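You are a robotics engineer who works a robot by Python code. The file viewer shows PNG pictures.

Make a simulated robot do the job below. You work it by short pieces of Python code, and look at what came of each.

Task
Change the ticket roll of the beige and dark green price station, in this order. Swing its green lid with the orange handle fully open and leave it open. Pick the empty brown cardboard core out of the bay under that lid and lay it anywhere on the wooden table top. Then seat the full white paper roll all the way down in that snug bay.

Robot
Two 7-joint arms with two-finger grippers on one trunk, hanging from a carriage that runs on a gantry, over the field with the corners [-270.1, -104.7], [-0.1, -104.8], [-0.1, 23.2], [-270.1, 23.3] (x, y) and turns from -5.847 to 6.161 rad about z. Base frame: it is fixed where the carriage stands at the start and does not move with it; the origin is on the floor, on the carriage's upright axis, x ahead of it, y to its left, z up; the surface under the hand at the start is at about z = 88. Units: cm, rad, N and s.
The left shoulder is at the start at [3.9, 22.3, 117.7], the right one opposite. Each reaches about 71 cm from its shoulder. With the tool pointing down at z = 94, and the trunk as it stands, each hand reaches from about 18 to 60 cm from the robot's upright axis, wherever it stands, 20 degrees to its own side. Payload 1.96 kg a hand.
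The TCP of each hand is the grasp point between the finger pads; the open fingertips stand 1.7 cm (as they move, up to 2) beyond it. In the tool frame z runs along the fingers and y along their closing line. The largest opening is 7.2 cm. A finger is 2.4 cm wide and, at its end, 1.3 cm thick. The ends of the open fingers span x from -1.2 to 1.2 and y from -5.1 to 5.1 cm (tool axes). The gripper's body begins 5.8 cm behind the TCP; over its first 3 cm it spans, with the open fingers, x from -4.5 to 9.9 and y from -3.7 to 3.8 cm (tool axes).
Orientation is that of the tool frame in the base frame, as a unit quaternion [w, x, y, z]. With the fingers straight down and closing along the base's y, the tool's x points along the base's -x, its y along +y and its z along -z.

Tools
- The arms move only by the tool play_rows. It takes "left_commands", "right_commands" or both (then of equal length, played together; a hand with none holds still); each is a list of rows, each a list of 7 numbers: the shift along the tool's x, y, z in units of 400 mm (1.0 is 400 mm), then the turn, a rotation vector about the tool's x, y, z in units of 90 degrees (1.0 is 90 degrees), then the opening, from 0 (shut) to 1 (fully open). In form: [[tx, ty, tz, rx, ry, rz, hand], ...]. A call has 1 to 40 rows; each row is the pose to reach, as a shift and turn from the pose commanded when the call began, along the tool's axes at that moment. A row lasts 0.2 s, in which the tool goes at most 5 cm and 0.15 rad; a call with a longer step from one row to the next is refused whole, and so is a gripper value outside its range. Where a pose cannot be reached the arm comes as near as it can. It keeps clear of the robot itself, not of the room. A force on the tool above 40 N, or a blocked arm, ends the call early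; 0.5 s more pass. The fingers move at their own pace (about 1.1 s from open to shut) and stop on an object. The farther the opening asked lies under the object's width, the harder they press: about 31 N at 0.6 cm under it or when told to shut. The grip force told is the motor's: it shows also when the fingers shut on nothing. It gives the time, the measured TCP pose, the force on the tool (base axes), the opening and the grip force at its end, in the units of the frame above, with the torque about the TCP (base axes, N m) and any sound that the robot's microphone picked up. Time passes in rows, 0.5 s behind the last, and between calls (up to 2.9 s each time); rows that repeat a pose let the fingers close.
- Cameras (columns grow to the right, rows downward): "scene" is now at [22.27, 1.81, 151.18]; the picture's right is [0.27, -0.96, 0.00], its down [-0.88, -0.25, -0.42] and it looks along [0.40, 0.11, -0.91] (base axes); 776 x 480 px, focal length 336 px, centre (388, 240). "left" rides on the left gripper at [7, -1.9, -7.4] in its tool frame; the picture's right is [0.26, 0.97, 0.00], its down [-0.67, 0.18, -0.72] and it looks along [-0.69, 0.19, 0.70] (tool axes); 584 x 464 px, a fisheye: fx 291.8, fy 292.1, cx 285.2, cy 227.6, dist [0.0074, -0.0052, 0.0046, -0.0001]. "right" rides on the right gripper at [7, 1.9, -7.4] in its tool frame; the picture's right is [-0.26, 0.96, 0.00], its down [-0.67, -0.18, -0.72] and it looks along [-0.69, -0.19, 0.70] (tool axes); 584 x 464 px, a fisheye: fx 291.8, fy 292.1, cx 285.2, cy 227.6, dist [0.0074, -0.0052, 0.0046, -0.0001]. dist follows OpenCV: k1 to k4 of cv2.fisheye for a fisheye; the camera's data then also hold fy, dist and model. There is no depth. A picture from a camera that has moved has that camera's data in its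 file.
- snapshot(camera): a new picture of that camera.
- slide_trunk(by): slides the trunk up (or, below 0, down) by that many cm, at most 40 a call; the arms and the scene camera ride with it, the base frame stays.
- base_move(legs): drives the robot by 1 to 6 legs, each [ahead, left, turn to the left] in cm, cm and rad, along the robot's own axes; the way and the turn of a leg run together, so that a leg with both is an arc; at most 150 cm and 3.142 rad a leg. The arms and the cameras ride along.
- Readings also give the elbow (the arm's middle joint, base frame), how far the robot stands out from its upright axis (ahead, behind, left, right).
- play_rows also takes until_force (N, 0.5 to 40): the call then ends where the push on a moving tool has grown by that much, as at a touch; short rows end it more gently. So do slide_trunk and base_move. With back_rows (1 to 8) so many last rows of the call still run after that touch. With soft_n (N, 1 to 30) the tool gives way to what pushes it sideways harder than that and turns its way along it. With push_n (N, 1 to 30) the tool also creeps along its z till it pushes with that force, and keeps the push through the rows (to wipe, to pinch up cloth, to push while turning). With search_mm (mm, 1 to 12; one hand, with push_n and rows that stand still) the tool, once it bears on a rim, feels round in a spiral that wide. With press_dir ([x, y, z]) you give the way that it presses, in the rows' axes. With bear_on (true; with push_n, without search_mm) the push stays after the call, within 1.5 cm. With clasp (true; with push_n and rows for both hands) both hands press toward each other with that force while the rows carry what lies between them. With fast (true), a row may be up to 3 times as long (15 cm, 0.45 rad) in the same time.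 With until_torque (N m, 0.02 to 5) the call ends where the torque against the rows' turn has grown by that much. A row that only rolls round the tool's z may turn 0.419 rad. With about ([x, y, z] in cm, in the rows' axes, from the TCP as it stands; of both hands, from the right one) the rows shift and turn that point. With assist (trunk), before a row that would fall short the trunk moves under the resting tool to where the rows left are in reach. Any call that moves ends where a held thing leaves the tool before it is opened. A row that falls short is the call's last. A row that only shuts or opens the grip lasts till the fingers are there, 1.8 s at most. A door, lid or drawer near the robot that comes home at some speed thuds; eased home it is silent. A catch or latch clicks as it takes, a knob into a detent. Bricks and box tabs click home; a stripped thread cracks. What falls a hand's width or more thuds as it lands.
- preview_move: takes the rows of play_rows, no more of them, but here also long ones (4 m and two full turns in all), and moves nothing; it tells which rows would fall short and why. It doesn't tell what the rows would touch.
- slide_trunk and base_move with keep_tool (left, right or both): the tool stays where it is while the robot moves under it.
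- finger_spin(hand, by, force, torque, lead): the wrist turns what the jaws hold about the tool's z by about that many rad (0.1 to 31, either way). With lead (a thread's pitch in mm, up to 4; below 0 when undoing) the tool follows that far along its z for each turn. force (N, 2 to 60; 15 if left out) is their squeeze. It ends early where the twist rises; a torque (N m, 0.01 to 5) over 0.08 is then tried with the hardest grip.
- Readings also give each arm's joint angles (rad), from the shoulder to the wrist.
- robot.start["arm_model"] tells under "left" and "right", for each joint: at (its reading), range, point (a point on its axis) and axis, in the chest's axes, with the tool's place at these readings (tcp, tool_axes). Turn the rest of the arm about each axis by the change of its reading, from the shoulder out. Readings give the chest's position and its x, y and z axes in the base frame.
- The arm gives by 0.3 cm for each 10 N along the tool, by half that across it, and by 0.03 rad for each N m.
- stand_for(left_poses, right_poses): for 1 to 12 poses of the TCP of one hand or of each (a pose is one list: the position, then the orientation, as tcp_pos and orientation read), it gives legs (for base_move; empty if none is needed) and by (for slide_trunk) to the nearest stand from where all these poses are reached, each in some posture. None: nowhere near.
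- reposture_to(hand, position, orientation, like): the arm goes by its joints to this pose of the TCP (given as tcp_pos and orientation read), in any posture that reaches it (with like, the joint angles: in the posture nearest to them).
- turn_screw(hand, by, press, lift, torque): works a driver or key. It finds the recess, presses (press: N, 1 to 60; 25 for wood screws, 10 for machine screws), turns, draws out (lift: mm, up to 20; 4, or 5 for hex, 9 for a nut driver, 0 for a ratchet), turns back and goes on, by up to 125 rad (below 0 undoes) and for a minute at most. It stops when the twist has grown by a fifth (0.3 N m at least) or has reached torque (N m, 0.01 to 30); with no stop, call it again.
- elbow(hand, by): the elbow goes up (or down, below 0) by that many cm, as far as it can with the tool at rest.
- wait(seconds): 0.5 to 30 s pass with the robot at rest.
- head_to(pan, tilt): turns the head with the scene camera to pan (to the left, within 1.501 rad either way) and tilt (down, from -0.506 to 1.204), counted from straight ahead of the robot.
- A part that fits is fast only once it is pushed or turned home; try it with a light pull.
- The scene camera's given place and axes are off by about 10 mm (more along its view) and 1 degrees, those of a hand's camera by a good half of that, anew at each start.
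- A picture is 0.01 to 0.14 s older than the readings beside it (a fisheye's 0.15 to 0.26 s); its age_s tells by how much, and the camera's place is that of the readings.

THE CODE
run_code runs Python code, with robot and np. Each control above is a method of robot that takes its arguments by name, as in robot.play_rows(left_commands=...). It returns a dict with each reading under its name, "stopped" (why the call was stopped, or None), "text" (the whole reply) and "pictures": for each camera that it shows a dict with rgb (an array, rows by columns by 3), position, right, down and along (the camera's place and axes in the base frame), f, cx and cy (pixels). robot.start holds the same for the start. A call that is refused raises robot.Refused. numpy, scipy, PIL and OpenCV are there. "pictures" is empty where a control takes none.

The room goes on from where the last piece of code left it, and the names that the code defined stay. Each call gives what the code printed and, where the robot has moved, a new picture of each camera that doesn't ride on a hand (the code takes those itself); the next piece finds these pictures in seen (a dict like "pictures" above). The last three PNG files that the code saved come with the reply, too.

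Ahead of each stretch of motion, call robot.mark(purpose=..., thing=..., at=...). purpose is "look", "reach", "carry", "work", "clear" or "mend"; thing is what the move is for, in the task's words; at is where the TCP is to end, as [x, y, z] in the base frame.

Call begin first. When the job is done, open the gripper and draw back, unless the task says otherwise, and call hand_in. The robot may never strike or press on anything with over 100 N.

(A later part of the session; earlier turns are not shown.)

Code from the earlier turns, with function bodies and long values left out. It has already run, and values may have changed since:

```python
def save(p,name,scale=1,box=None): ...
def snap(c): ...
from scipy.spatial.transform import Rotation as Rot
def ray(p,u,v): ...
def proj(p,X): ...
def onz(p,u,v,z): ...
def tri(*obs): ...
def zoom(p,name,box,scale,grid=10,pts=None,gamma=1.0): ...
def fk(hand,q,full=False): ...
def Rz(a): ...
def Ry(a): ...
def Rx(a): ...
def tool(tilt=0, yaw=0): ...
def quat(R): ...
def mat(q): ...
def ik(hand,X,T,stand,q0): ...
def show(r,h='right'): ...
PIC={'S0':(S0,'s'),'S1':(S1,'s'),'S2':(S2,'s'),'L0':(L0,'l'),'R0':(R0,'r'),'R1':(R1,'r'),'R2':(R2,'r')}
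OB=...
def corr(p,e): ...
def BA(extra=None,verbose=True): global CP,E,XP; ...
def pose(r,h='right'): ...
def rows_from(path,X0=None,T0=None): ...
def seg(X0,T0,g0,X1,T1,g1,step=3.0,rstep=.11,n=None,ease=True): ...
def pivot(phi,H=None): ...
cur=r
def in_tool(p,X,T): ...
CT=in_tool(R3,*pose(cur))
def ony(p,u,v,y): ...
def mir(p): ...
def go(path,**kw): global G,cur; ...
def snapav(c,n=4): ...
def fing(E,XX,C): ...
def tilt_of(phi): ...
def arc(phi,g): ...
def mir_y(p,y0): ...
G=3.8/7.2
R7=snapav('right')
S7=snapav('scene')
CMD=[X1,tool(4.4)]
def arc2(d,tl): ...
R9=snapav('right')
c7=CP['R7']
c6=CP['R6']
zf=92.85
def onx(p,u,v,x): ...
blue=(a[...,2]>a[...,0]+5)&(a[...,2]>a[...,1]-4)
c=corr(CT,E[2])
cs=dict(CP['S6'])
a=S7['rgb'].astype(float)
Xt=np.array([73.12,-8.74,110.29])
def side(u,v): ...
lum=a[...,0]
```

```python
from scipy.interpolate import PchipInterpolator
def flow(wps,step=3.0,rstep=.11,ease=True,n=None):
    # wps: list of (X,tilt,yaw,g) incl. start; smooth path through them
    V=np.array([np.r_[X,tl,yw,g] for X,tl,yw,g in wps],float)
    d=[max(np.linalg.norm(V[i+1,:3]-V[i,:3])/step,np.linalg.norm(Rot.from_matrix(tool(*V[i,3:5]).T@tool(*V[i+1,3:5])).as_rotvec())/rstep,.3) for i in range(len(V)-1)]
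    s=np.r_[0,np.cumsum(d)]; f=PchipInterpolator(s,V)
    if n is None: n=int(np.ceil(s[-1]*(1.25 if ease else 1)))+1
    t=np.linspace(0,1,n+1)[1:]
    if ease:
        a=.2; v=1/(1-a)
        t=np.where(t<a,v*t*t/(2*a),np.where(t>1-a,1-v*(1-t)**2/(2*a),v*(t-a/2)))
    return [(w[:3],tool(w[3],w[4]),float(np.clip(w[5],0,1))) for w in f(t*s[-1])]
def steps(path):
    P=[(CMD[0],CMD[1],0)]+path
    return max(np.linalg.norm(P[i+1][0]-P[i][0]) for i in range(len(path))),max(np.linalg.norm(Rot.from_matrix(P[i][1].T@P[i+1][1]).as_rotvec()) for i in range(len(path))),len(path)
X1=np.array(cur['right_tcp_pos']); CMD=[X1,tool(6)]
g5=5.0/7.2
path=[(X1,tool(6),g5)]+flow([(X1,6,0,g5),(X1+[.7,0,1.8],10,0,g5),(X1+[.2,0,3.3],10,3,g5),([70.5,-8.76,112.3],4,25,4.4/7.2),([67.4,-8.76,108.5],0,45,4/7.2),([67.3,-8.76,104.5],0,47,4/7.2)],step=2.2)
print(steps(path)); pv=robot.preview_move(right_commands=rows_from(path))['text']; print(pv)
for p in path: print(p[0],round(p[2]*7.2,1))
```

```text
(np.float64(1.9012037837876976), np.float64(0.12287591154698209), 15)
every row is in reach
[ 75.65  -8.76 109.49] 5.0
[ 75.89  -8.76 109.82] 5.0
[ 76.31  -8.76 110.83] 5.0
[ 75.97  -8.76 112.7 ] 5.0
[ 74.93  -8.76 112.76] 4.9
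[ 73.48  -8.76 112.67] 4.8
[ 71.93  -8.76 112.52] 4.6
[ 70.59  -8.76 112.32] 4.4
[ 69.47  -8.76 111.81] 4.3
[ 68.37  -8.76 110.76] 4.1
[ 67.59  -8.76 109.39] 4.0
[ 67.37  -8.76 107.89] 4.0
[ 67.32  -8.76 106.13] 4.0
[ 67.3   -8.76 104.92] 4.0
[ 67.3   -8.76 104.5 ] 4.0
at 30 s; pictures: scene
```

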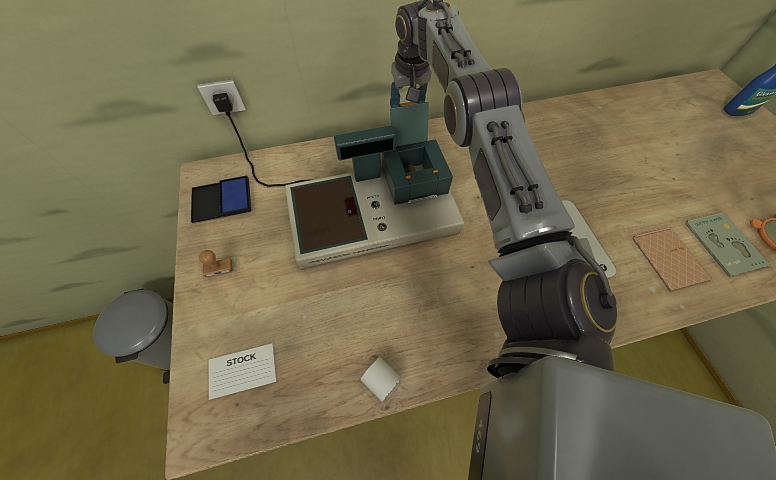

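```python
robot.mark(purpose='reach',thing='empty brown cardboard core',at=[67.3,-8.76,104.5])
r=go(path)
R10=snapav('right'); save(R10,'r.png',2); S10=snapav('scene',8); zoom(S10,'s.png',(365,75,480,205),8,gamma=.7)
```

```text
stopped: None | t 33.5 | pos [67.25, -8.83, 104.75] q [0.005, -0.399, 0.917, -0.003] F [0.4, 0.1, -0.6] M [-0.02, -0.01, -0.02] w 4.0 g 0.0
   joints [2.246, 0.719, -1.059, 1.187, -0.745, -0.784, -0.339] elbow [45.23, -4.52, 135.15] base [0.04, 0.03, 1.034] chest [-0.16, 0.05, 125.18]
    ["right joints allow a turn about the tool's z of: [4.712, -3.142]"]
at 34 s; pictures: scene, r.png, s.png
```

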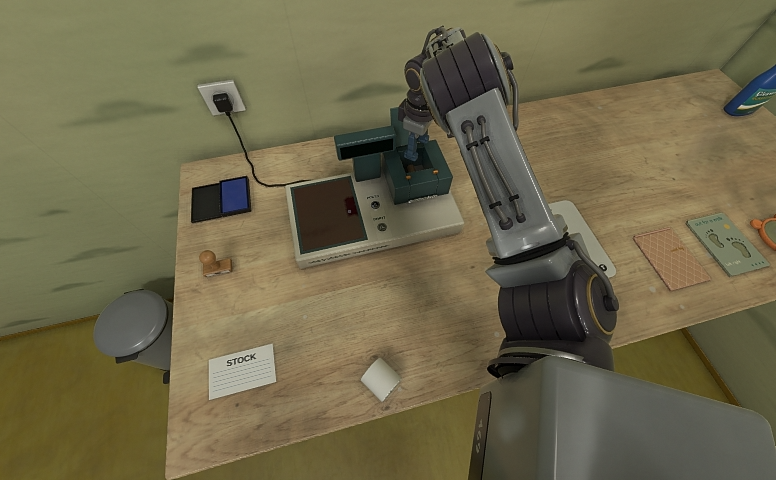

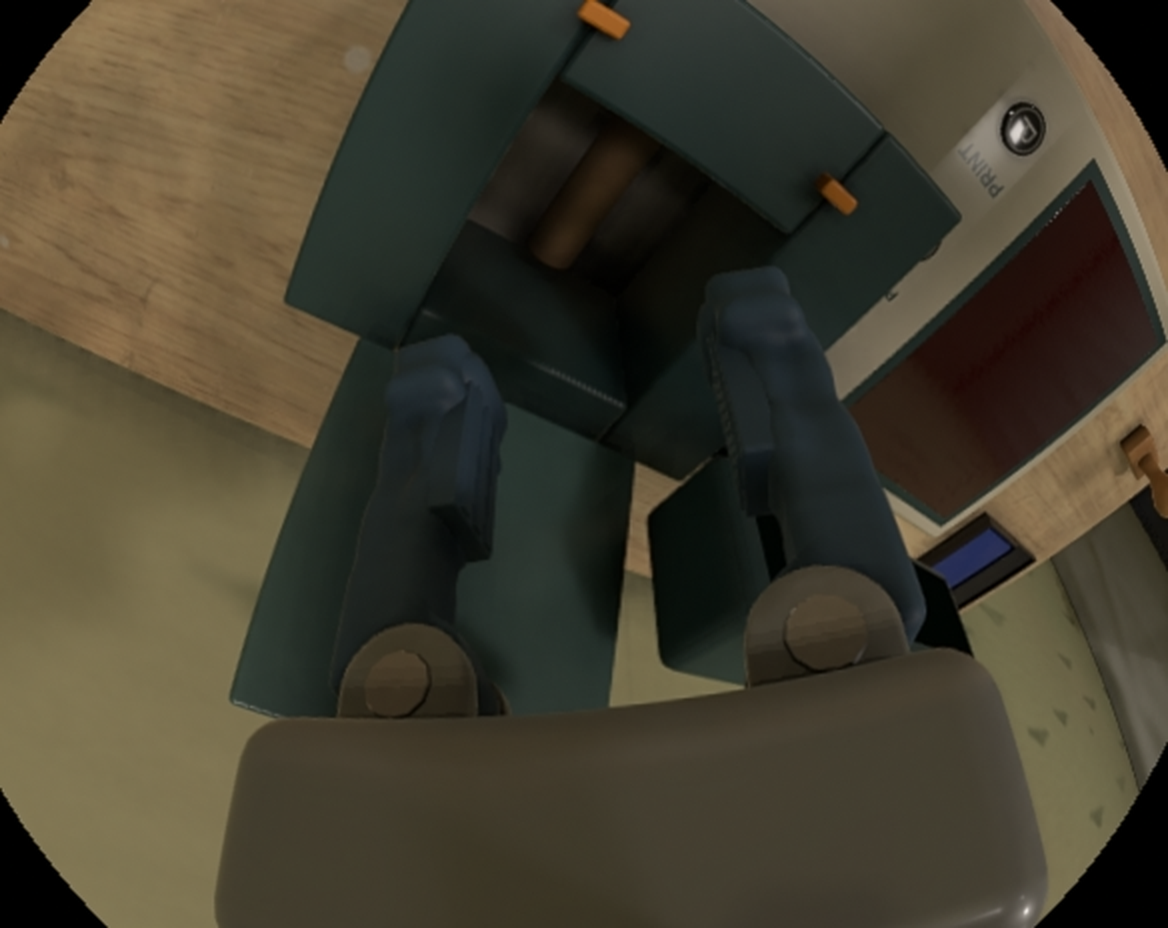

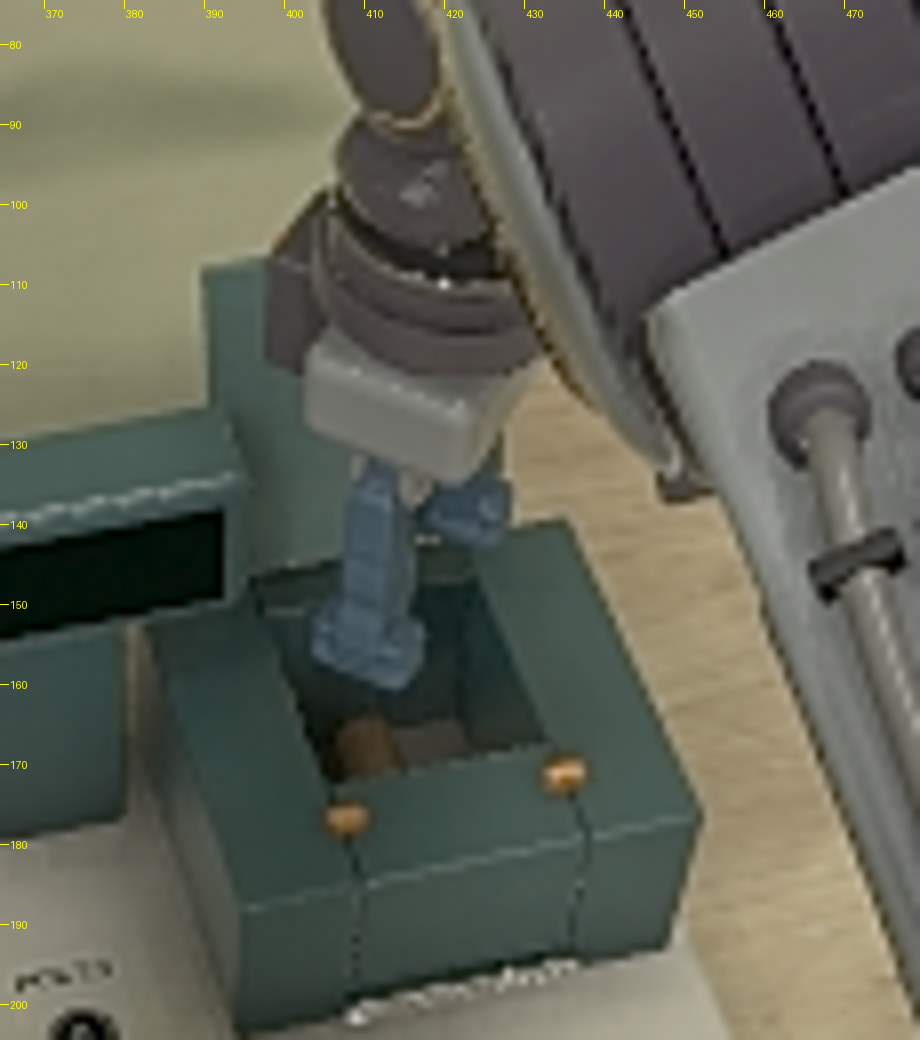

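```python
zoom(R10,'r.png',(180,0,440,240),5,gamma=.45)
zoom(R10,'r2.png',(290,190,500,360),6,gamma=.4)
cs=dict(CP['S6']); Xt=np.array(cur['right_tcp_pos'])
for uv in [(397.3,112),(398,119),(399,105),(402.7,121),(402.7,126),(406,95),(403.5,155),(417.3,154),(416.5,139),(428.3,137)]: print(uv,np.round(side(*uv),2))
X,T=pose(cur)
pts=[X+T@np.array(p) for p in [(-4.5,1.5,-5.8),(-4.5,1.5,-10),(-4.5,-1.5,-10),(-2,3.75,-5.8),(2,3.75,-5.8),(0,3.75,-4.6),(-1.2,3.5,1.3),(1.2,3.5,1.3),(0,0,0)]]
cs['rgb']=S10['rgb']; zoom(cs,'s.png',(388,88,448,168),14,grid=5,gamma=.6,pts=pts)
```

```text
(397.3, 112) [-4.74  7.91]
(398, 119) [-4.53  6.14]
(399, 105) [-4.47  9.6 ]
(402.7, 121) [-3.53  5.62]
(402.7, 126) [-3.46  4.29]
(406, 95) [-3.21 11.91]
(403.5, 155) [-2.83 -4.37]
(417.3, 154) [ 0.37 -3.71]
(416.5, 139) [-0.22  0.85]
(428.3, 137) [2.29 1.86]
at 34 s; pictures: r.png, r2.png, s.png
```

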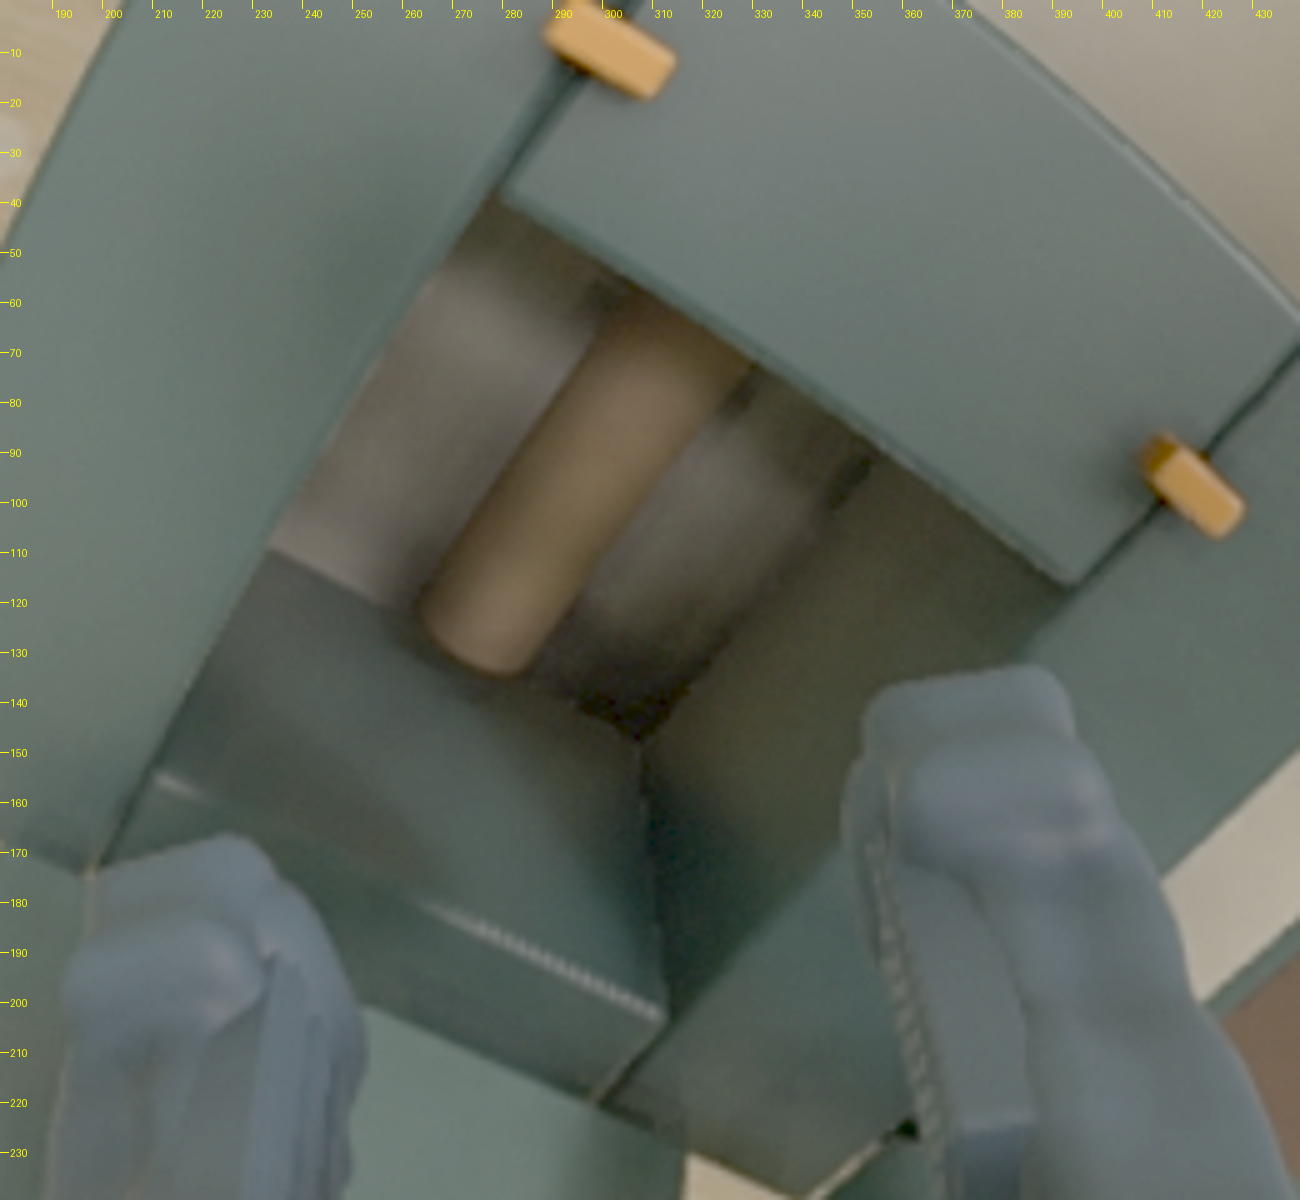

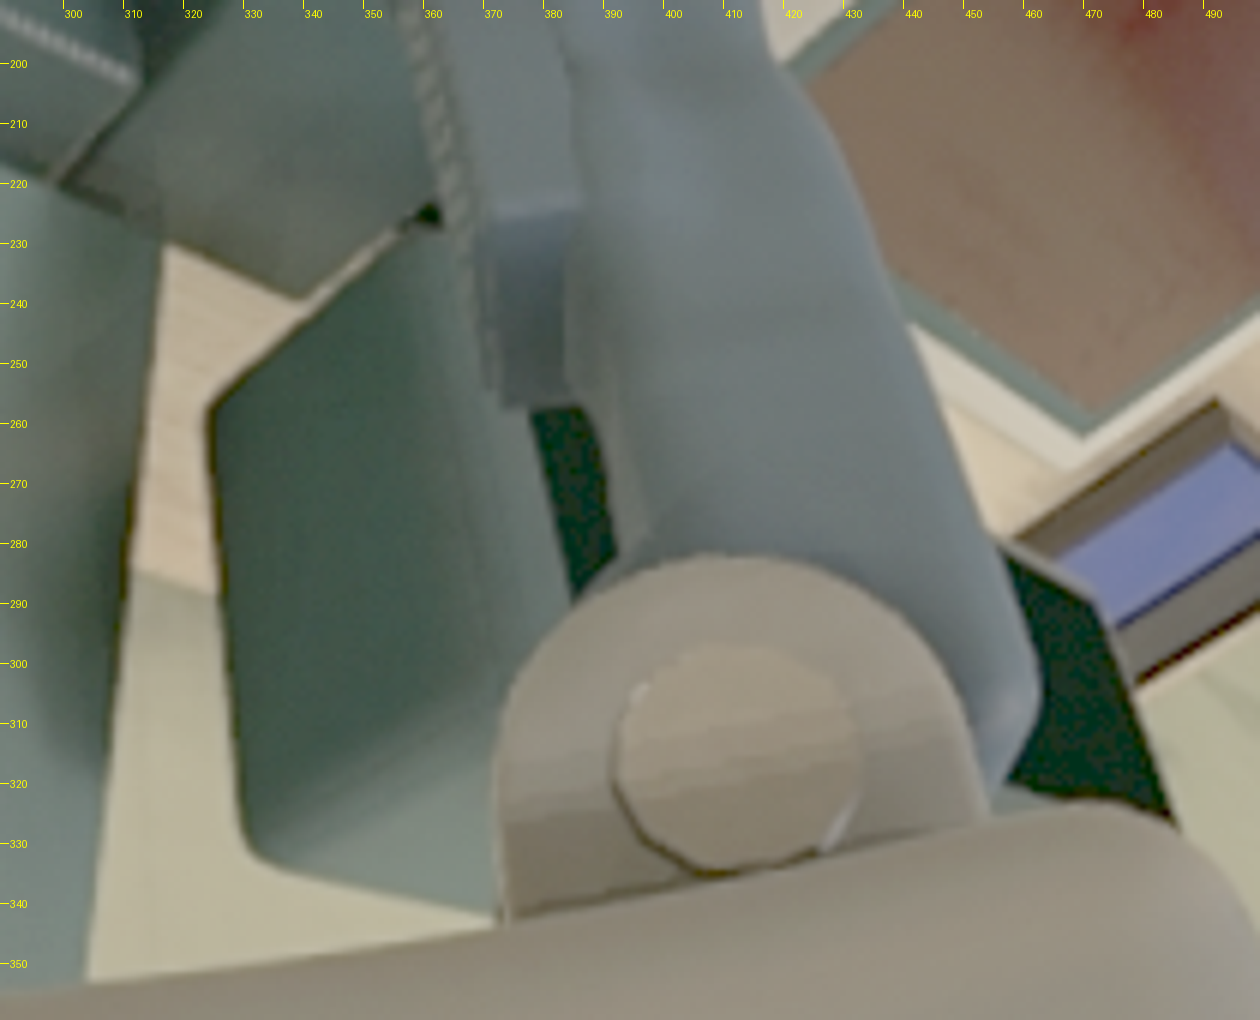

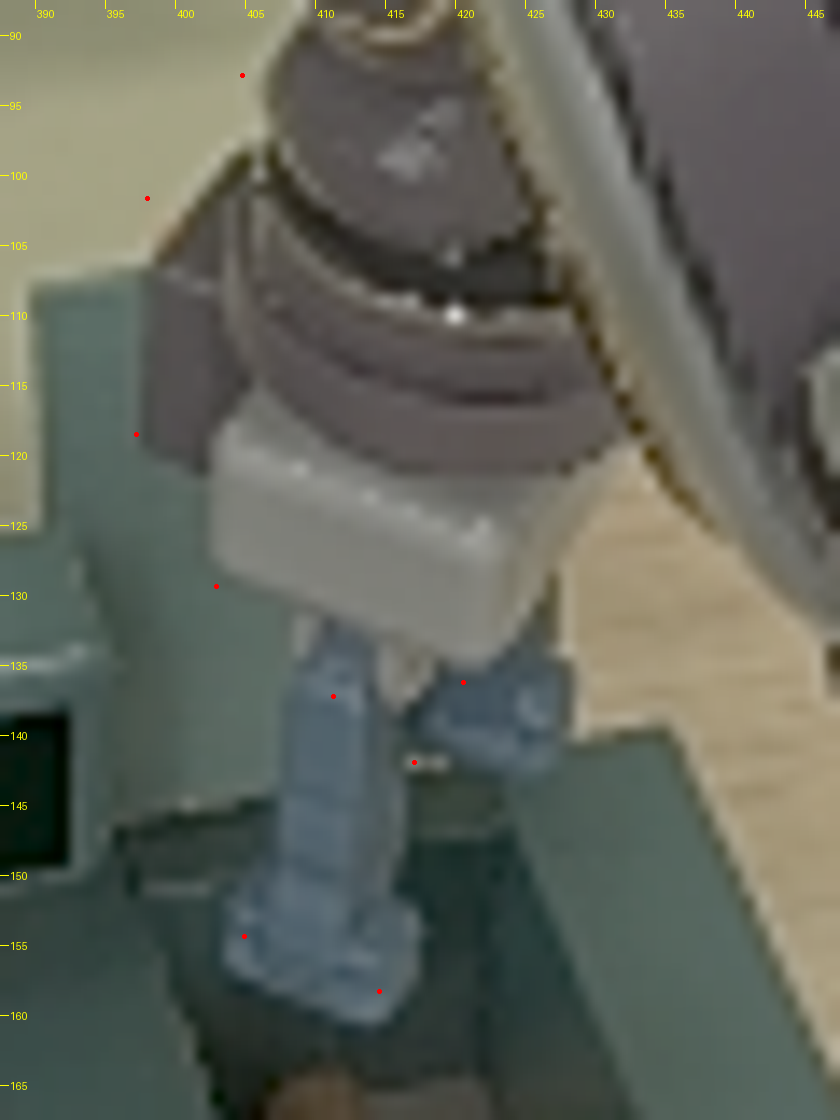

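```python
PIC['R10']=(R10,'r')
for n,uv in {'bayFR':(279,38.5),'bayFL':(394.3,118),'bayBL':(313,203),'bayBR':(209,154),'hFLt':(480.5,108),'hBRt':(142,150.5),'catchL':(419.5,98.5),'catchR':(302,9),'seamL':(443,65.5),'print':(511,64)}.items(): OB[n]['R10']=uv
OB['dispBRb']={'R10':(323.5,257.5),'R7':(400,114.5)}
OB['dispBRt']={'R10':(329.5,333.5),'R7':(396,46),'R0':(486.5,225)}
OB['bayBLb']={'R10':(307.5,147.5),'R7':(322.5,44.5)}
BA(fing)
c=corr(CT,E[2]); X,T=pose(cur)
def via_tool(Xw,key):
    d=Xw-CP[key]['position']; loc=np.array([d@CP[key][k] for k in ('right','down','along')])
    return X+T@(c['position']+loc[0]*c['right']+loc[1]*c['down']+loc[2]*c['along'])
for n in ('bayFR','bayFL','bayBR','bayBL','bayBLb','dispBRb','dispBRt'): print(n,via_tool(XP[n],'R10'))
for uv in [(263.5,122),(284,133),(301,60),(330,73),(283,89),(308,97)]: print('core',onz(CP['R10'],*uv,92.8+.9))
```

```text
cost 157.50319638295156
[[-0.6   0.4  -0.57]
 [-0.07  0.49  0.53]
 [-0.58  0.33  0.44]] [[-0.37  0.42 -0.69]
 [-0.28 -0.12  0.14]
 [-0.02  0.55 -0.29]]
print [54.69  2.69 92.79] {'S0': 0.3, 'L0': 0.1, 'R0': 0.5, 'R2': 0.6, 'S2': 0.3, 'S1': 0.3, 'R10': 0.6}
power [61.16  2.71 92.81] {'S0': 0.3, 'L0': 0.3, 'R0': 0.3, 'R2': 0.0, 'S2': 0.4, 'S1': 0.6, 'R3': 0.3, 'R6': 0.6, 'S6': 0.2}
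hFRt [ 60.14 -15.68  99.11] {'S0': 0.5, 'L0': 0.2, 'R2': 0.0, 'S2': 0.2, 'S1': 0.3, 'R3': 0.3, 'R4': 0.2, 'R6': 0.4, 'S6': 0.2}
hFLt [60.08 -1.76 99.09] {'S0': 0.3, 'R0': 0.5, 'R2': 0.1, 'S2': 0.2, 'S1': 0.1, 'R3': 0.5, 'R4': 0.2, 'R6': 0.3, 'S6': 0.1, 'R10': 1.0}
hFRb [ 60.   -15.59  92.98] {'S0': 0.1, 'L0': 0.3, 'R2': 0.4, 'S2': 0.2, 'S1': 0.2, 'R3': 0.2, 'R4': 0.1, 'S6': 0.2}
hFLb [60.09 -1.79 92.74] {'S0': 0.2, 'R0': 0.3, 'R2': 0.4, 'S2': 0.1, 'S1': 0.5, 'R3': 0.2, 'S6': 0.1}
hBRt [ 72.46 -15.65  99.1 ] {'S0': 0.3, 'L0': 0.1, 'R2': 0.3, 'S2': 0.1, 'S1': 0.3, 'R3': 0.4, 'R7': 0.3, 'S6': 0.6, 'R10': 0.1}
lidFR [ 62.47 -13.2   99.56] {'S0': 0.4, 'L0': 0.3, 'R2': 0.2, 'S2': 0.3, 'S1': 0.2, 'R3': 0.2, 'R4': 0.3}
lidFL [62.41 -4.24 99.56] {'S0': 0.3, 'R0': 0.0, 'R2': 0.5, 'S2': 0.2, 'S1': 0.1, 'R3': 0.3, 'R4': 0.2}
lidBR [ 71.81 -13.22  99.64] {'S0': 0.3, 'L0': 0.3, 'R2': 0.9, 'S2': 0.2, 'S1': 0.0, 'R3': 0.3, 'R4': 0.2}
catchR [ 62.13 -12.01  99.78] {'S0': 0.2, 'L0': 0.1, 'R2': 0.2, 'S2': 0.2, 'S1': 0.3, 'R3': 0.5, 'R4': 0.4, 'R6': 0.8, 'S6': 0.2, 'R10': 0.4}
catchL [62.14 -5.4  99.72] {'S0': 0.1, 'R0': 0.3, 'R2': 0.1, 'S2': 0.2, 'S1': 0.5, 'R3': 0.2, 'R4': 0.2, 'R6': 0.7, 'S6': 0.1, 'R10': 0.6}
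tabR [ 62.89 -10.78 100.88] {'S0': 0.2, 'L0': 0.1, 'R2': 0.6, 'S2': 0.1, 'S1': 0.2, 'R3': 0.3, 'R4': 0.1}
tabL [ 62.83  -6.72 100.94] {'S0': 0.1, 'R0': 0.8, 'L0': 0.4, 'R2': 0.4, 'S2': 0.7, 'S1': 0.4, 'R3': 0.4, 'R4': 0.3}
seamR [ 60.15 -12.16  99.05] {'S0': 0.5, 'L0': 0.7, 'R2': 0.3, 'S2': 0.2, 'S1': 0.4, 'R3': 0.4, 'R4': 0.3, 'R6': 0.3, 'S6': 0.2}
seamL [60.09 -5.3  99.16] {'S0': 0.3, 'R0': 0.1, 'R2': 0.1, 'S2': 0.3, 'S1': 0.6, 'R3': 0.2, 'R4': 0.3, 'R6': 0.1, 'S6': 0.4, 'R10': 0.3}
glassFR [52.26  6.63 92.87] {'S0': 0.0, 'L0': 0.2, 'R0': 0.3, 'R2': 0.2, 'S1': 0.6}
glassFL [52.21 21.92 92.88] {'S0': 0.4, 'L0': 0.4, 'R0': 0.5, 'R2': 0.1, 'S1': 1.4}
knot [ 60.34 -25.09  87.73] {'S0': 0.3, 'L0': 0.4, 'R0': 0.5, 'R3': 0.1}
bayFR [ 63.74 -12.05  99.27] {'R6': 0.2, 'S6': 0.2, 'R10': 0.2}
bayFL [63.76 -5.31 99.13] {'R6': 0.6, 'S6': 0.6, 'R10': 0.5}
bayBR [ 70.77 -12.08  99.15] {'R7': 0.3, 'S6': 0.5, 'R10': 0.1}
bayBL [70.73 -5.41 99.1 ] {'R7': 0.7, 'S6': 0.1, 'R10': 0.8}
bayBRb [ 70.67 -12.17  93.05] {'R7': 0.0, 'S6': 0.1}
dispBRb [75.65 -1.31 98.29] {'R10': 6.7, 'R7': 0.9}
dispBRt [ 68.76  -4.38 107.89] {'R10': 45.2, 'R7': 1.8, 'R0': 7.3}
bayBLb [70.52 -5.55 93.04] {'R10': 0.5, 'R7': 0.5}
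bayFR [ 63.67 -12.03  99.15]
bayFL [63.68 -5.29 99.  ]
bayBR [ 70.69 -12.06  99.02]
bayBL [70.66 -5.38 98.97]
bayBLb [70.45 -5.54 92.91]
dispBRb [75.57 -1.28 98.15]
dispBRt [ 68.68  -4.35 107.75]
core [70.12 -9.52 93.7 ]
core [70.11 -7.86 93.7 ]
core [65.06 -9.8  93.7 ]
core [64.75 -7.8  93.7 ]
core [67.34 -9.68 93.7 ]
core [66.93 -8.   93.7 ]
at 34 s; pictures: none, as the robot has not moved
```

```python
del OB['dispBRb']
OB['dispBRt']={'R10':(329.5,333.5),'R7':(400,114.5),'R0':(486.5,225)}
OB['dispFRt']={'R7':(396,46),'R0':(490.5,213.5),'S0':(494,118),'S6':(394.5,134)}
BA(fing)
c=corr(CT,E[2]); X,T=pose(cur)
for n in ('bayFR','bayFL','bayBR','bayBL','bayBLb','dispFRt','dispBRt'): print(n,via_tool(XP[n],'R10'))
print(ony(CP['R10'],323.5,257.5,XP['dispBRt'][1]))
for uv in [(263.5,122),(284,133),(301,60),(330,73),(283,89),(308,97)]: print('core',onz(CP['R10'],*uv,92.9+.9))
print(c['position'])
```

```text
cost 53.01141144804063
[[-0.6   0.36 -0.54]
 [-0.08  0.51  0.58]
 [-0.58  0.29  0.44]] [[-0.38  0.41 -0.63]
 [-0.3  -0.14  0.21]
 [-0.07  0.51 -0.21]]
print [54.72  2.7  92.76] {'S0': 0.3, 'L0': 0.1, 'R0': 0.5, 'R2': 0.5, 'S2': 0.3, 'S1': 0.2, 'R10': 0.5}
power [61.21  2.71 92.78] {'S0': 0.3, 'L0': 0.3, 'R0': 0.2, 'R2': 0.0, 'S2': 0.3, 'S1': 0.5, 'R3': 0.3, 'R6': 0.6, 'S6': 0.2}
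hFRt [ 60.15 -15.68  99.09] {'S0': 0.5, 'L0': 0.2, 'R2': 0.1, 'S2': 0.2, 'S1': 0.3, 'R3': 0.3, 'R4': 0.2, 'R6': 0.4, 'S6': 0.1}
hFLt [60.12 -1.76 99.06] {'S0': 0.3, 'R0': 0.6, 'R2': 0.1, 'S2': 0.2, 'S1': 0.1, 'R3': 0.5, 'R4': 0.2, 'R6': 0.4, 'S6': 0.1, 'R10': 1.2}
hFRb [ 60.03 -15.59  92.94] {'S0': 0.1, 'L0': 0.3, 'R2': 0.4, 'S2': 0.2, 'S1': 0.2, 'R3': 0.2, 'R4': 0.2, 'S6': 0.2}
hFLb [60.14 -1.79 92.7 ] {'S0': 0.1, 'R0': 0.5, 'R2': 0.5, 'S2': 0.1, 'S1': 0.5, 'R3': 0.2, 'S6': 0.1}
hBRt [ 72.45 -15.65  99.09] {'S0': 0.2, 'L0': 0.1, 'R2': 0.5, 'S2': 0.2, 'S1': 0.2, 'R3': 0.6, 'R7': 0.2, 'S6': 0.6, 'R10': 0.4}
lidFR [ 62.5  -13.21  99.52] {'S0': 0.4, 'L0': 0.3, 'R2': 0.2, 'S2': 0.3, 'S1': 0.2, 'R3': 0.2, 'R4': 0.2}
lidFL [62.45 -4.24 99.52] {'S0': 0.3, 'R0': 0.2, 'R2': 0.6, 'S2': 0.2, 'S1': 0.1, 'R3': 0.3, 'R4': 0.2}
lidBR [ 71.83 -13.24  99.62] {'S0': 0.4, 'L0': 0.4, 'R2': 0.9, 'S2': 0.2, 'S1': 0.1, 'R3': 0.3, 'R4': 0.1}
catchR [ 62.16 -12.01  99.75] {'S0': 0.2, 'L0': 0.1, 'R2': 0.2, 'S2': 0.2, 'S1': 0.3, 'R3': 0.5, 'R4': 0.3, 'R6': 0.7, 'S6': 0.1, 'R10': 0.4}
catchL [62.17 -5.4  99.69] {'S0': 0.1, 'R0': 0.0, 'R2': 0.1, 'S2': 0.2, 'S1': 0.5, 'R3': 0.2, 'R4': 0.1, 'R6': 0.6, 'S6': 0.1, 'R10': 0.5}
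tabR [ 62.91 -10.79 100.84] {'S0': 0.2, 'L0': 0.1, 'R2': 0.6, 'S2': 0.1, 'S1': 0.2, 'R3': 0.3, 'R4': 0.1}
tabL [ 62.87  -6.73 100.9 ] {'S0': 0.1, 'R0': 0.6, 'L0': 0.4, 'R2': 0.4, 'S2': 0.7, 'S1': 0.4, 'R3': 0.4, 'R4': 0.3}
seamR [ 60.16 -12.16  99.03] {'S0': 0.5, 'L0': 0.7, 'R2': 0.3, 'S2': 0.2, 'S1': 0.3, 'R3': 0.4, 'R4': 0.3, 'R6': 0.3, 'S6': 0.2}
seamL [60.12 -5.3  99.12] {'S0': 0.2, 'R0': 0.3, 'R2': 0.0, 'S2': 0.3, 'S1': 0.6, 'R3': 0.2, 'R4': 0.4, 'R6': 0.2, 'S6': 0.5, 'R10': 0.4}
glassFR [52.31  6.64 92.84] {'S0': 0.1, 'L0': 0.2, 'R0': 0.3, 'R2': 0.2, 'S1': 0.7}
glassFL [52.28 21.94 92.86] {'S0': 0.3, 'L0': 0.4, 'R0': 0.6, 'R2': 0.1, 'S1': 1.5}
knot [ 60.37 -25.12  87.64] {'S0': 0.2, 'L0': 0.4, 'R0': 0.4, 'R3': 0.1}
bayFR [ 63.76 -12.05  99.27] {'R6': 0.2, 'S6': 0.3, 'R10': 0.2}
bayFL [63.78 -5.31 99.09] {'R6': 0.6, 'S6': 0.7, 'R10': 0.4}
bayBR [ 70.76 -12.08  99.12] {'R7': 0.3, 'S6': 0.5, 'R10': 0.2}
bayBL [70.75 -5.39 99.04] {'R7': 0.5, 'S6': 0.2, 'R10': 0.6}
bayBRb [ 70.7  -12.16  93.02] {'R7': 0.0, 'S6': 0.1}
dispBRt [ 71.91  -3.97 106.52] {'R10': 0.5, 'R7': 0.3, 'R0': 0.9}
bayBLb [70.56 -5.53 92.96] {'R10': 0.5, 'R7': 0.6}
dispFRt [ 68.92  -3.87 106.54] {'R7': 0.1, 'R0': 0.3, 'S0': 0.0, 'S6': 0.4}
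bayFR [ 63.64 -12.04  99.19]
bayFL [63.67 -5.3  99.  ]
bayBR [ 70.64 -12.07  99.05]
bayBL [70.64 -5.38 98.96]
bayBLb [70.46 -5.54 92.87]
dispFRt [ 68.8   -3.85 106.46]
dispBRt [ 71.79  -3.95 106.44]
[ 71.88  -3.97 101.81]
core [70.07 -9.53 93.8 ]
core [70.06 -7.88 93.8 ]
core [65.06 -9.81 93.8 ]
core [64.75 -7.83 93.8 ]
core [67.32 -9.69 93.8 ]
core [66.91 -8.03 93.8 ]
[ 6.7   1.26 -7.36]
at 34 s; pictures: none, as the robot has not moved
```

```python
CMD=list(pose(cur)); BAY=np.array([67.17,-8.70])
g34=3.4/7.2
path=flow([(CMD[0],0,47,4/7.2),([*BAY,102.6],0,43,g34),([*BAY,99.5],0,43,g34)],step=1.0)
print(steps(path))
robot.mark(purpose='reach',thing='empty brown cardboard core',at=[67.17,-8.7,95.3])
r=go(path,until_force=3)
R11=snapav('right'); zoom(R11,'r.png',(110,60,510,400),3,grid=20,gamma=.45)
```

```text
(np.float64(0.8212453669228239), np.float64(0.03186541676319752), 8)
stopped: None | t 36.2 | pos [67.28, -8.81, 99.45] q [0.0, -0.369, 0.929, 0.001] F [-0.3, -0.4, -0.1] M [-0.01, 0.05, -0.01] w 3.38 g 0.1
   joints [2.101, 0.792, -0.92, 1.14, -0.677, -0.723, -0.298] elbow [46.47, -4.99, 132.05] base [0.04, 0.03, 1.034] chest [-0.17, 0.04, 125.18]
    ["right joints allow a turn about the tool's z of: [4.712, -3.316]"]
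at 36 s; pictures: scene, r.png
```

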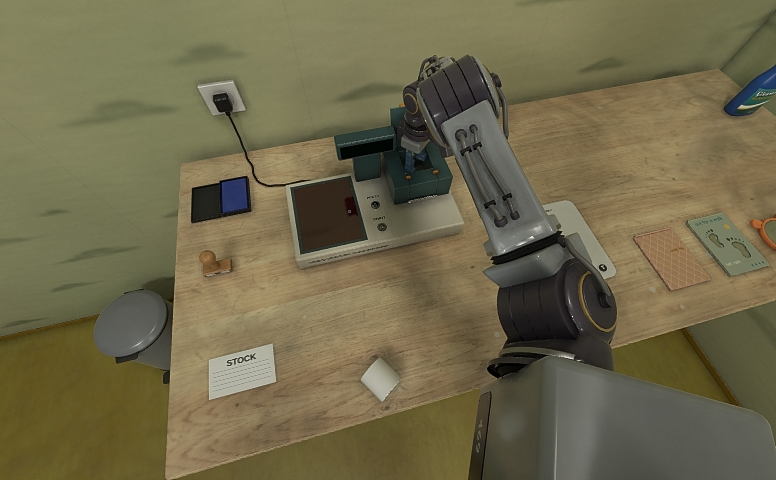

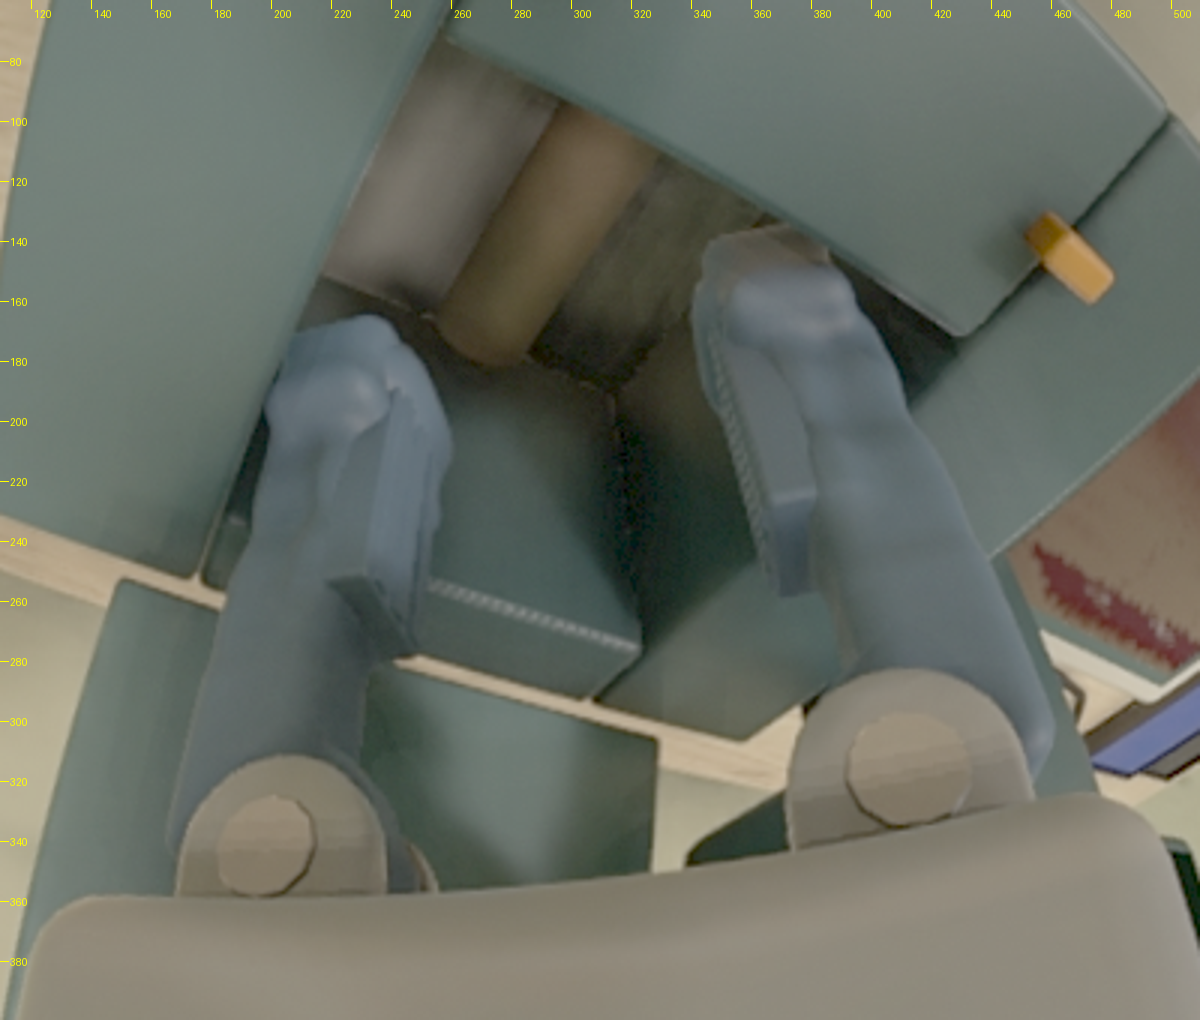

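```python
PIC['R11']=(R11,'r')
for n,uv in {'bayFR':(256.5,71),'bayFL':(429.5,173),'bayBL':(323.5,276),'bayBR':(185.5,232),'catchL':(468.5,149),'seamL':(498.5,98),'bayBLb':(313.5,190)}.items(): OB[n]['R11']=uv
BA(fing,verbose=False)
c=corr(CT,E[2]); X,T=pose(cur)
for n in ('bayFR','bayFL','bayBR','bayBL','bayBLb'): print(n,via_tool(XP[n],'R11')-X, round(float(np.linalg.norm(proj(CP['R11'],XP[n])-OB[n]['R11'])),1))
for uv in [(256,165),(283,179),(297,94),(330,111)]: print('core',via_tool(onz(CP['R11'],*uv,92.9+.9),'R11')-X)
print(X)
```

```text
bayFR [-3.58 -3.38 -0.38] 0.4
bayFL [-3.52  3.39 -0.52] 0.6
bayBR [ 3.4  -3.33 -0.38] 0.6
bayBL [ 3.38  3.33 -0.48] 0.4
bayBLb [ 3.21  3.19 -6.71] 0.2
core [ 2.61 -0.92 -5.78]
core [ 2.76  0.82 -5.78]
core [-1.93 -0.98 -5.77]
core [-1.96  0.84 -5.78]
[67.28 -8.81 99.45]
at 36 s; pictures: none, as the robot has not moved
```

```python
X0=CMD[0].copy(); XY=X0[:2]+[-.07,0]
path=[([*XY,z],tool(0,43),g34) for z in (99.0,98.4,97.8,97.3,96.9,96.6,96.35,96.1,95.85,95.6,95.4,95.2)]
r=go(path,until_force=3)
R12=snapav('right'); zoom(R12,'r.png',(110,60,510,400),3,grid=20,gamma=.45)
```

```text
stopped: None | t 39.1 | pos [67.24, -8.59, 95.05] q [0.0, -0.368, 0.93, 0.002] F [0.2, 0.3, 0.5] M [0.03, 0.01, -0.02] w 3.38 g 0.1
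   joints [1.943, 0.85, -0.777, 1.061, -0.632, -0.677, -0.3] elbow [46.89, -5.25, 129.27] base [0.04, 0.03, 1.034] chest [-0.17, 0.05, 125.17]
    ["right joints allow a turn about the tool's z of: [4.538, -3.84]"]
at 39 s; pictures: scene, r.png
```

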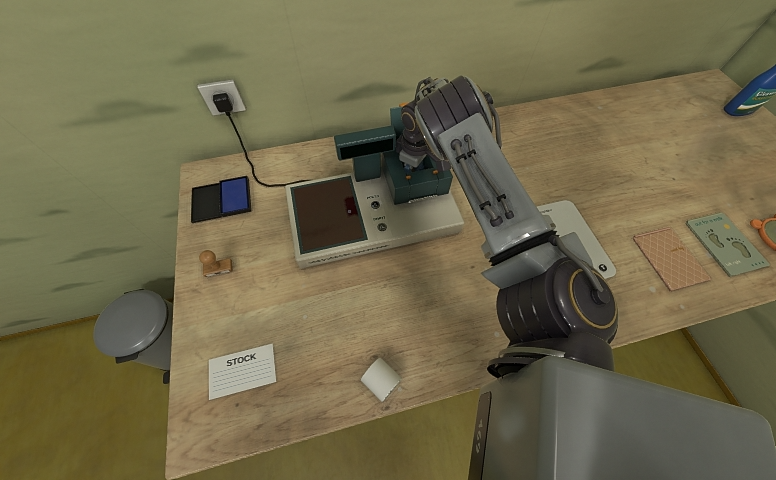

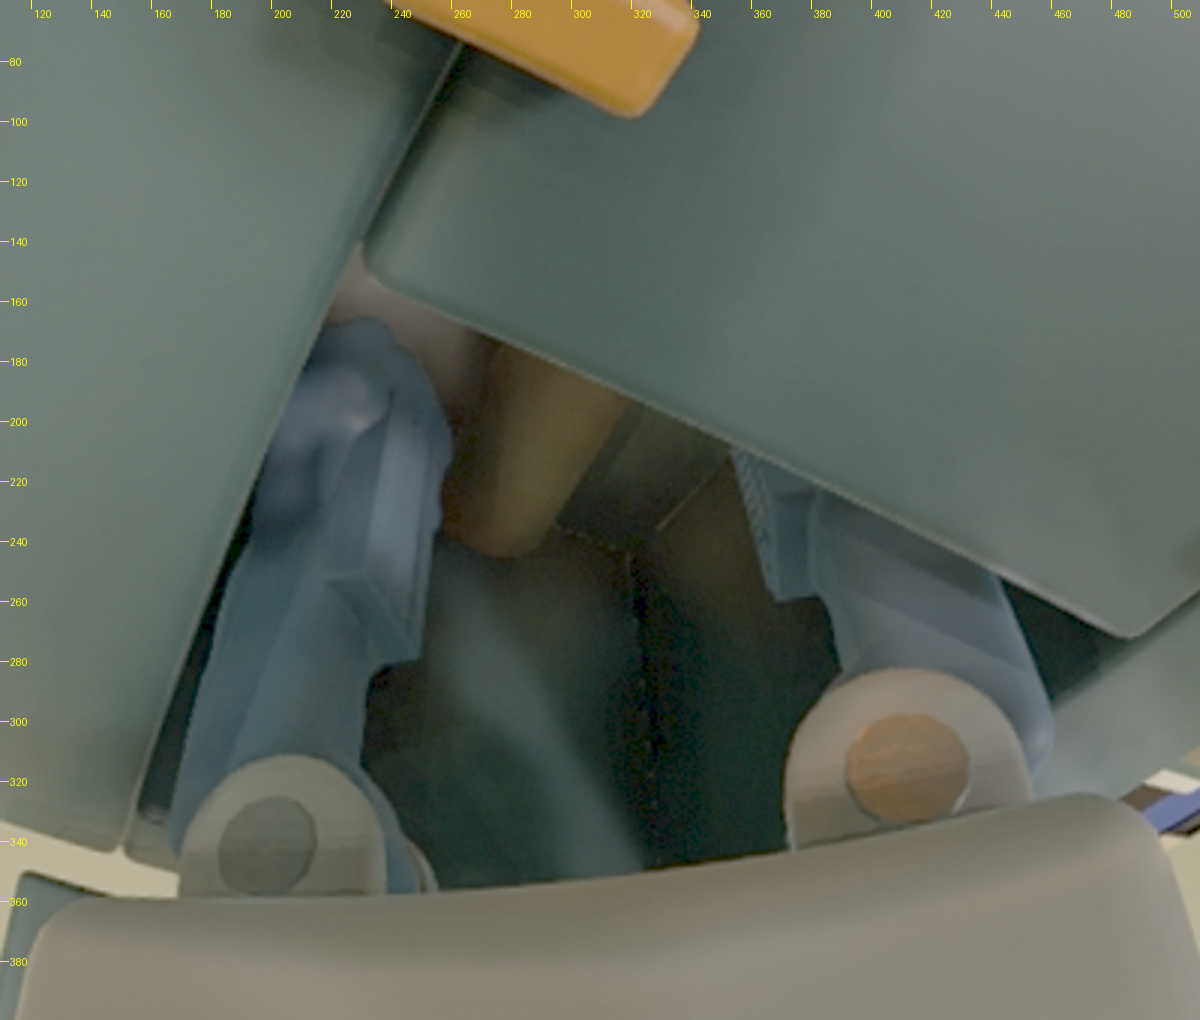

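```python
c12=corr(R12,E[2]); X,T=pose(cur)
for uv in [(276,175),(256,228),(319,194),(292,236)]: print('core',onz(c12,*uv,92.9+.9))
print('floor corner',onz(c12,320,244,92.95))
r=go([(CMD[0],CMD[1],g/7.2) for g in (2.8,2.2,1.7,1.3,1.3)])
R13=snapav('right'); zoom(R13,'r.png',(110,60,510,400),3,grid=20,gamma=.45)
```

```text
core [67.05 -9.63 93.8 ]
core [69.89 -9.11 93.8 ]
core [67.05 -7.76 93.8 ]
core [69.61 -7.51 93.8 ]
floor corner [70.26 -5.5  92.95]
stopped: None | t 40.8 | pos [67.25, -8.58, 95.04] q [0.0, -0.368, 0.93, 0.002] F [0.4, -0.3, -0.1] M [0.03, 0.0, -0.03] w 1.72 g 14.9
   joints [1.941, 0.85, -0.775, 1.061, -0.632, -0.677, -0.3] elbow [46.9, -5.24, 128.92] base [0.04, 0.03, 1.034] chest [-0.16, 0.04, 125.18]
    ["right joints allow a turn about the tool's z of: [4.538, -3.84]"]
at 41 s; pictures: scene, r.png
```

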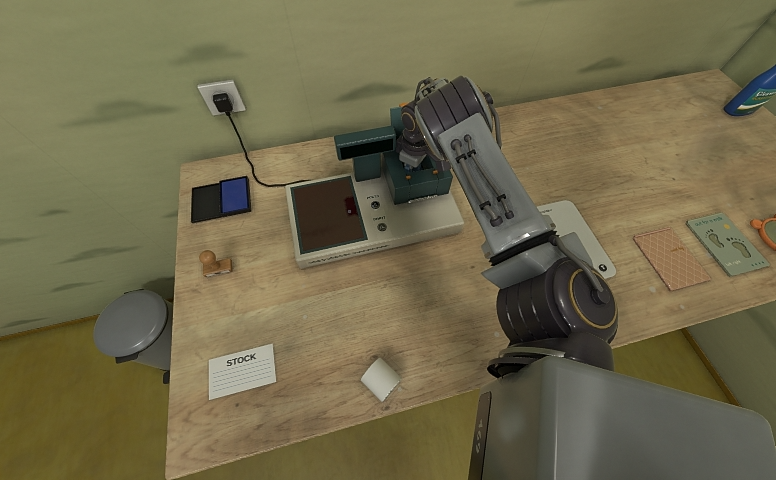

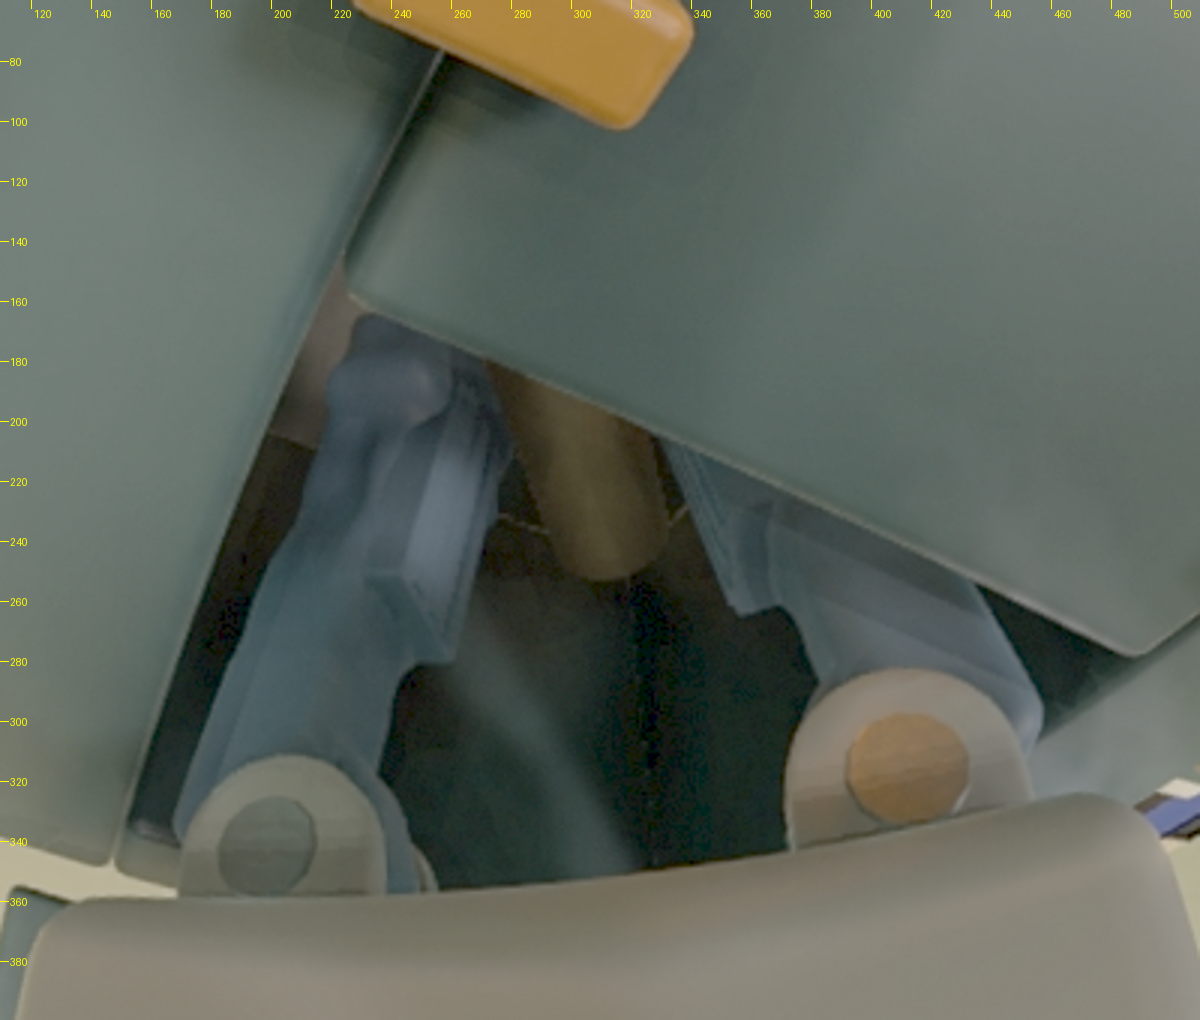

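```python
X0=CMD[0].copy(); gc=G
path=[(X0+[0,0,dz],CMD[1],gc) for dz in (.3,1,2,3.2,4.5,5.9,7.4)]
p2=flow([(X0+[0,0,7.4],0,43,gc),(X0+[-.3,0,10],0,43,gc),([62,-8.5,106.5],0,48,gc),([50,-7.5,103],0,63,gc),([40,-6.2,96],0,76,gc),([38.5,-6,91.4],0,78,gc)],step=3.2)
path+=p2[1:]
print(steps(path)); pv=robot.preview_move(right_commands=rows_from(path))['text']; print(pv)
for p in path: print(p[0])
if 'every row' in pv:
    robot.mark(purpose='carry',thing='empty brown cardboard core',at=[38.5,-6,90.1])
    r=go(path)
    R14=snapav('right'); save(R14,'r.png',2)
```

```text
(np.float64(3.376977644390822), np.float64(0.06309252793943886), 22)
every row is in reach
[67.1 -8.7 95.5]
[67.1 -8.7 96.2]
[67.1 -8.7 97.2]
[67.1 -8.7 98.4]
[67.1 -8.7 99.7]
[ 67.1  -8.7 101.1]
[ 67.1  -8.7 102.6]
[ 66.94  -8.7  104.66]
[ 65.94  -8.67 105.8 ]
[ 62.64  -8.53 106.48]
[ 59.76  -8.36 106.32]
[ 56.91  -8.15 105.66]
[ 54.08  -7.9  104.69]
[ 51.35  -7.64 103.58]
[ 48.73  -7.36 102.44]
[ 45.98  -7.02 101.06]
[43.35 -6.67 99.42]
[41.15 -6.36 97.53]
[39.69 -6.16 95.41]
[38.91 -6.06 93.29]
[38.58 -6.01 91.88]
[38.5 -6.  91.4]
stopped: None | t 45.6 | pos [38.52, -6.16, 91.32] q [0.002, -0.632, 0.775, -0.001] F [-0.1, -0.5, -0.2] M [-0.03, 0.0, 0.0] w 1.72 g 15.3
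   joints [1.822, 0.234, -0.812, 2.414, -0.794, 0.38, -1.154] elbow [40.42, 9.39, 129.31] base [0.04, 0.03, 1.034] chest [-0.07, 0.19, 125.1]
    ["right joints allow a turn about the tool's z of: [4.189, -1.745]"]
at 46 s; pictures: scene, r.png
```

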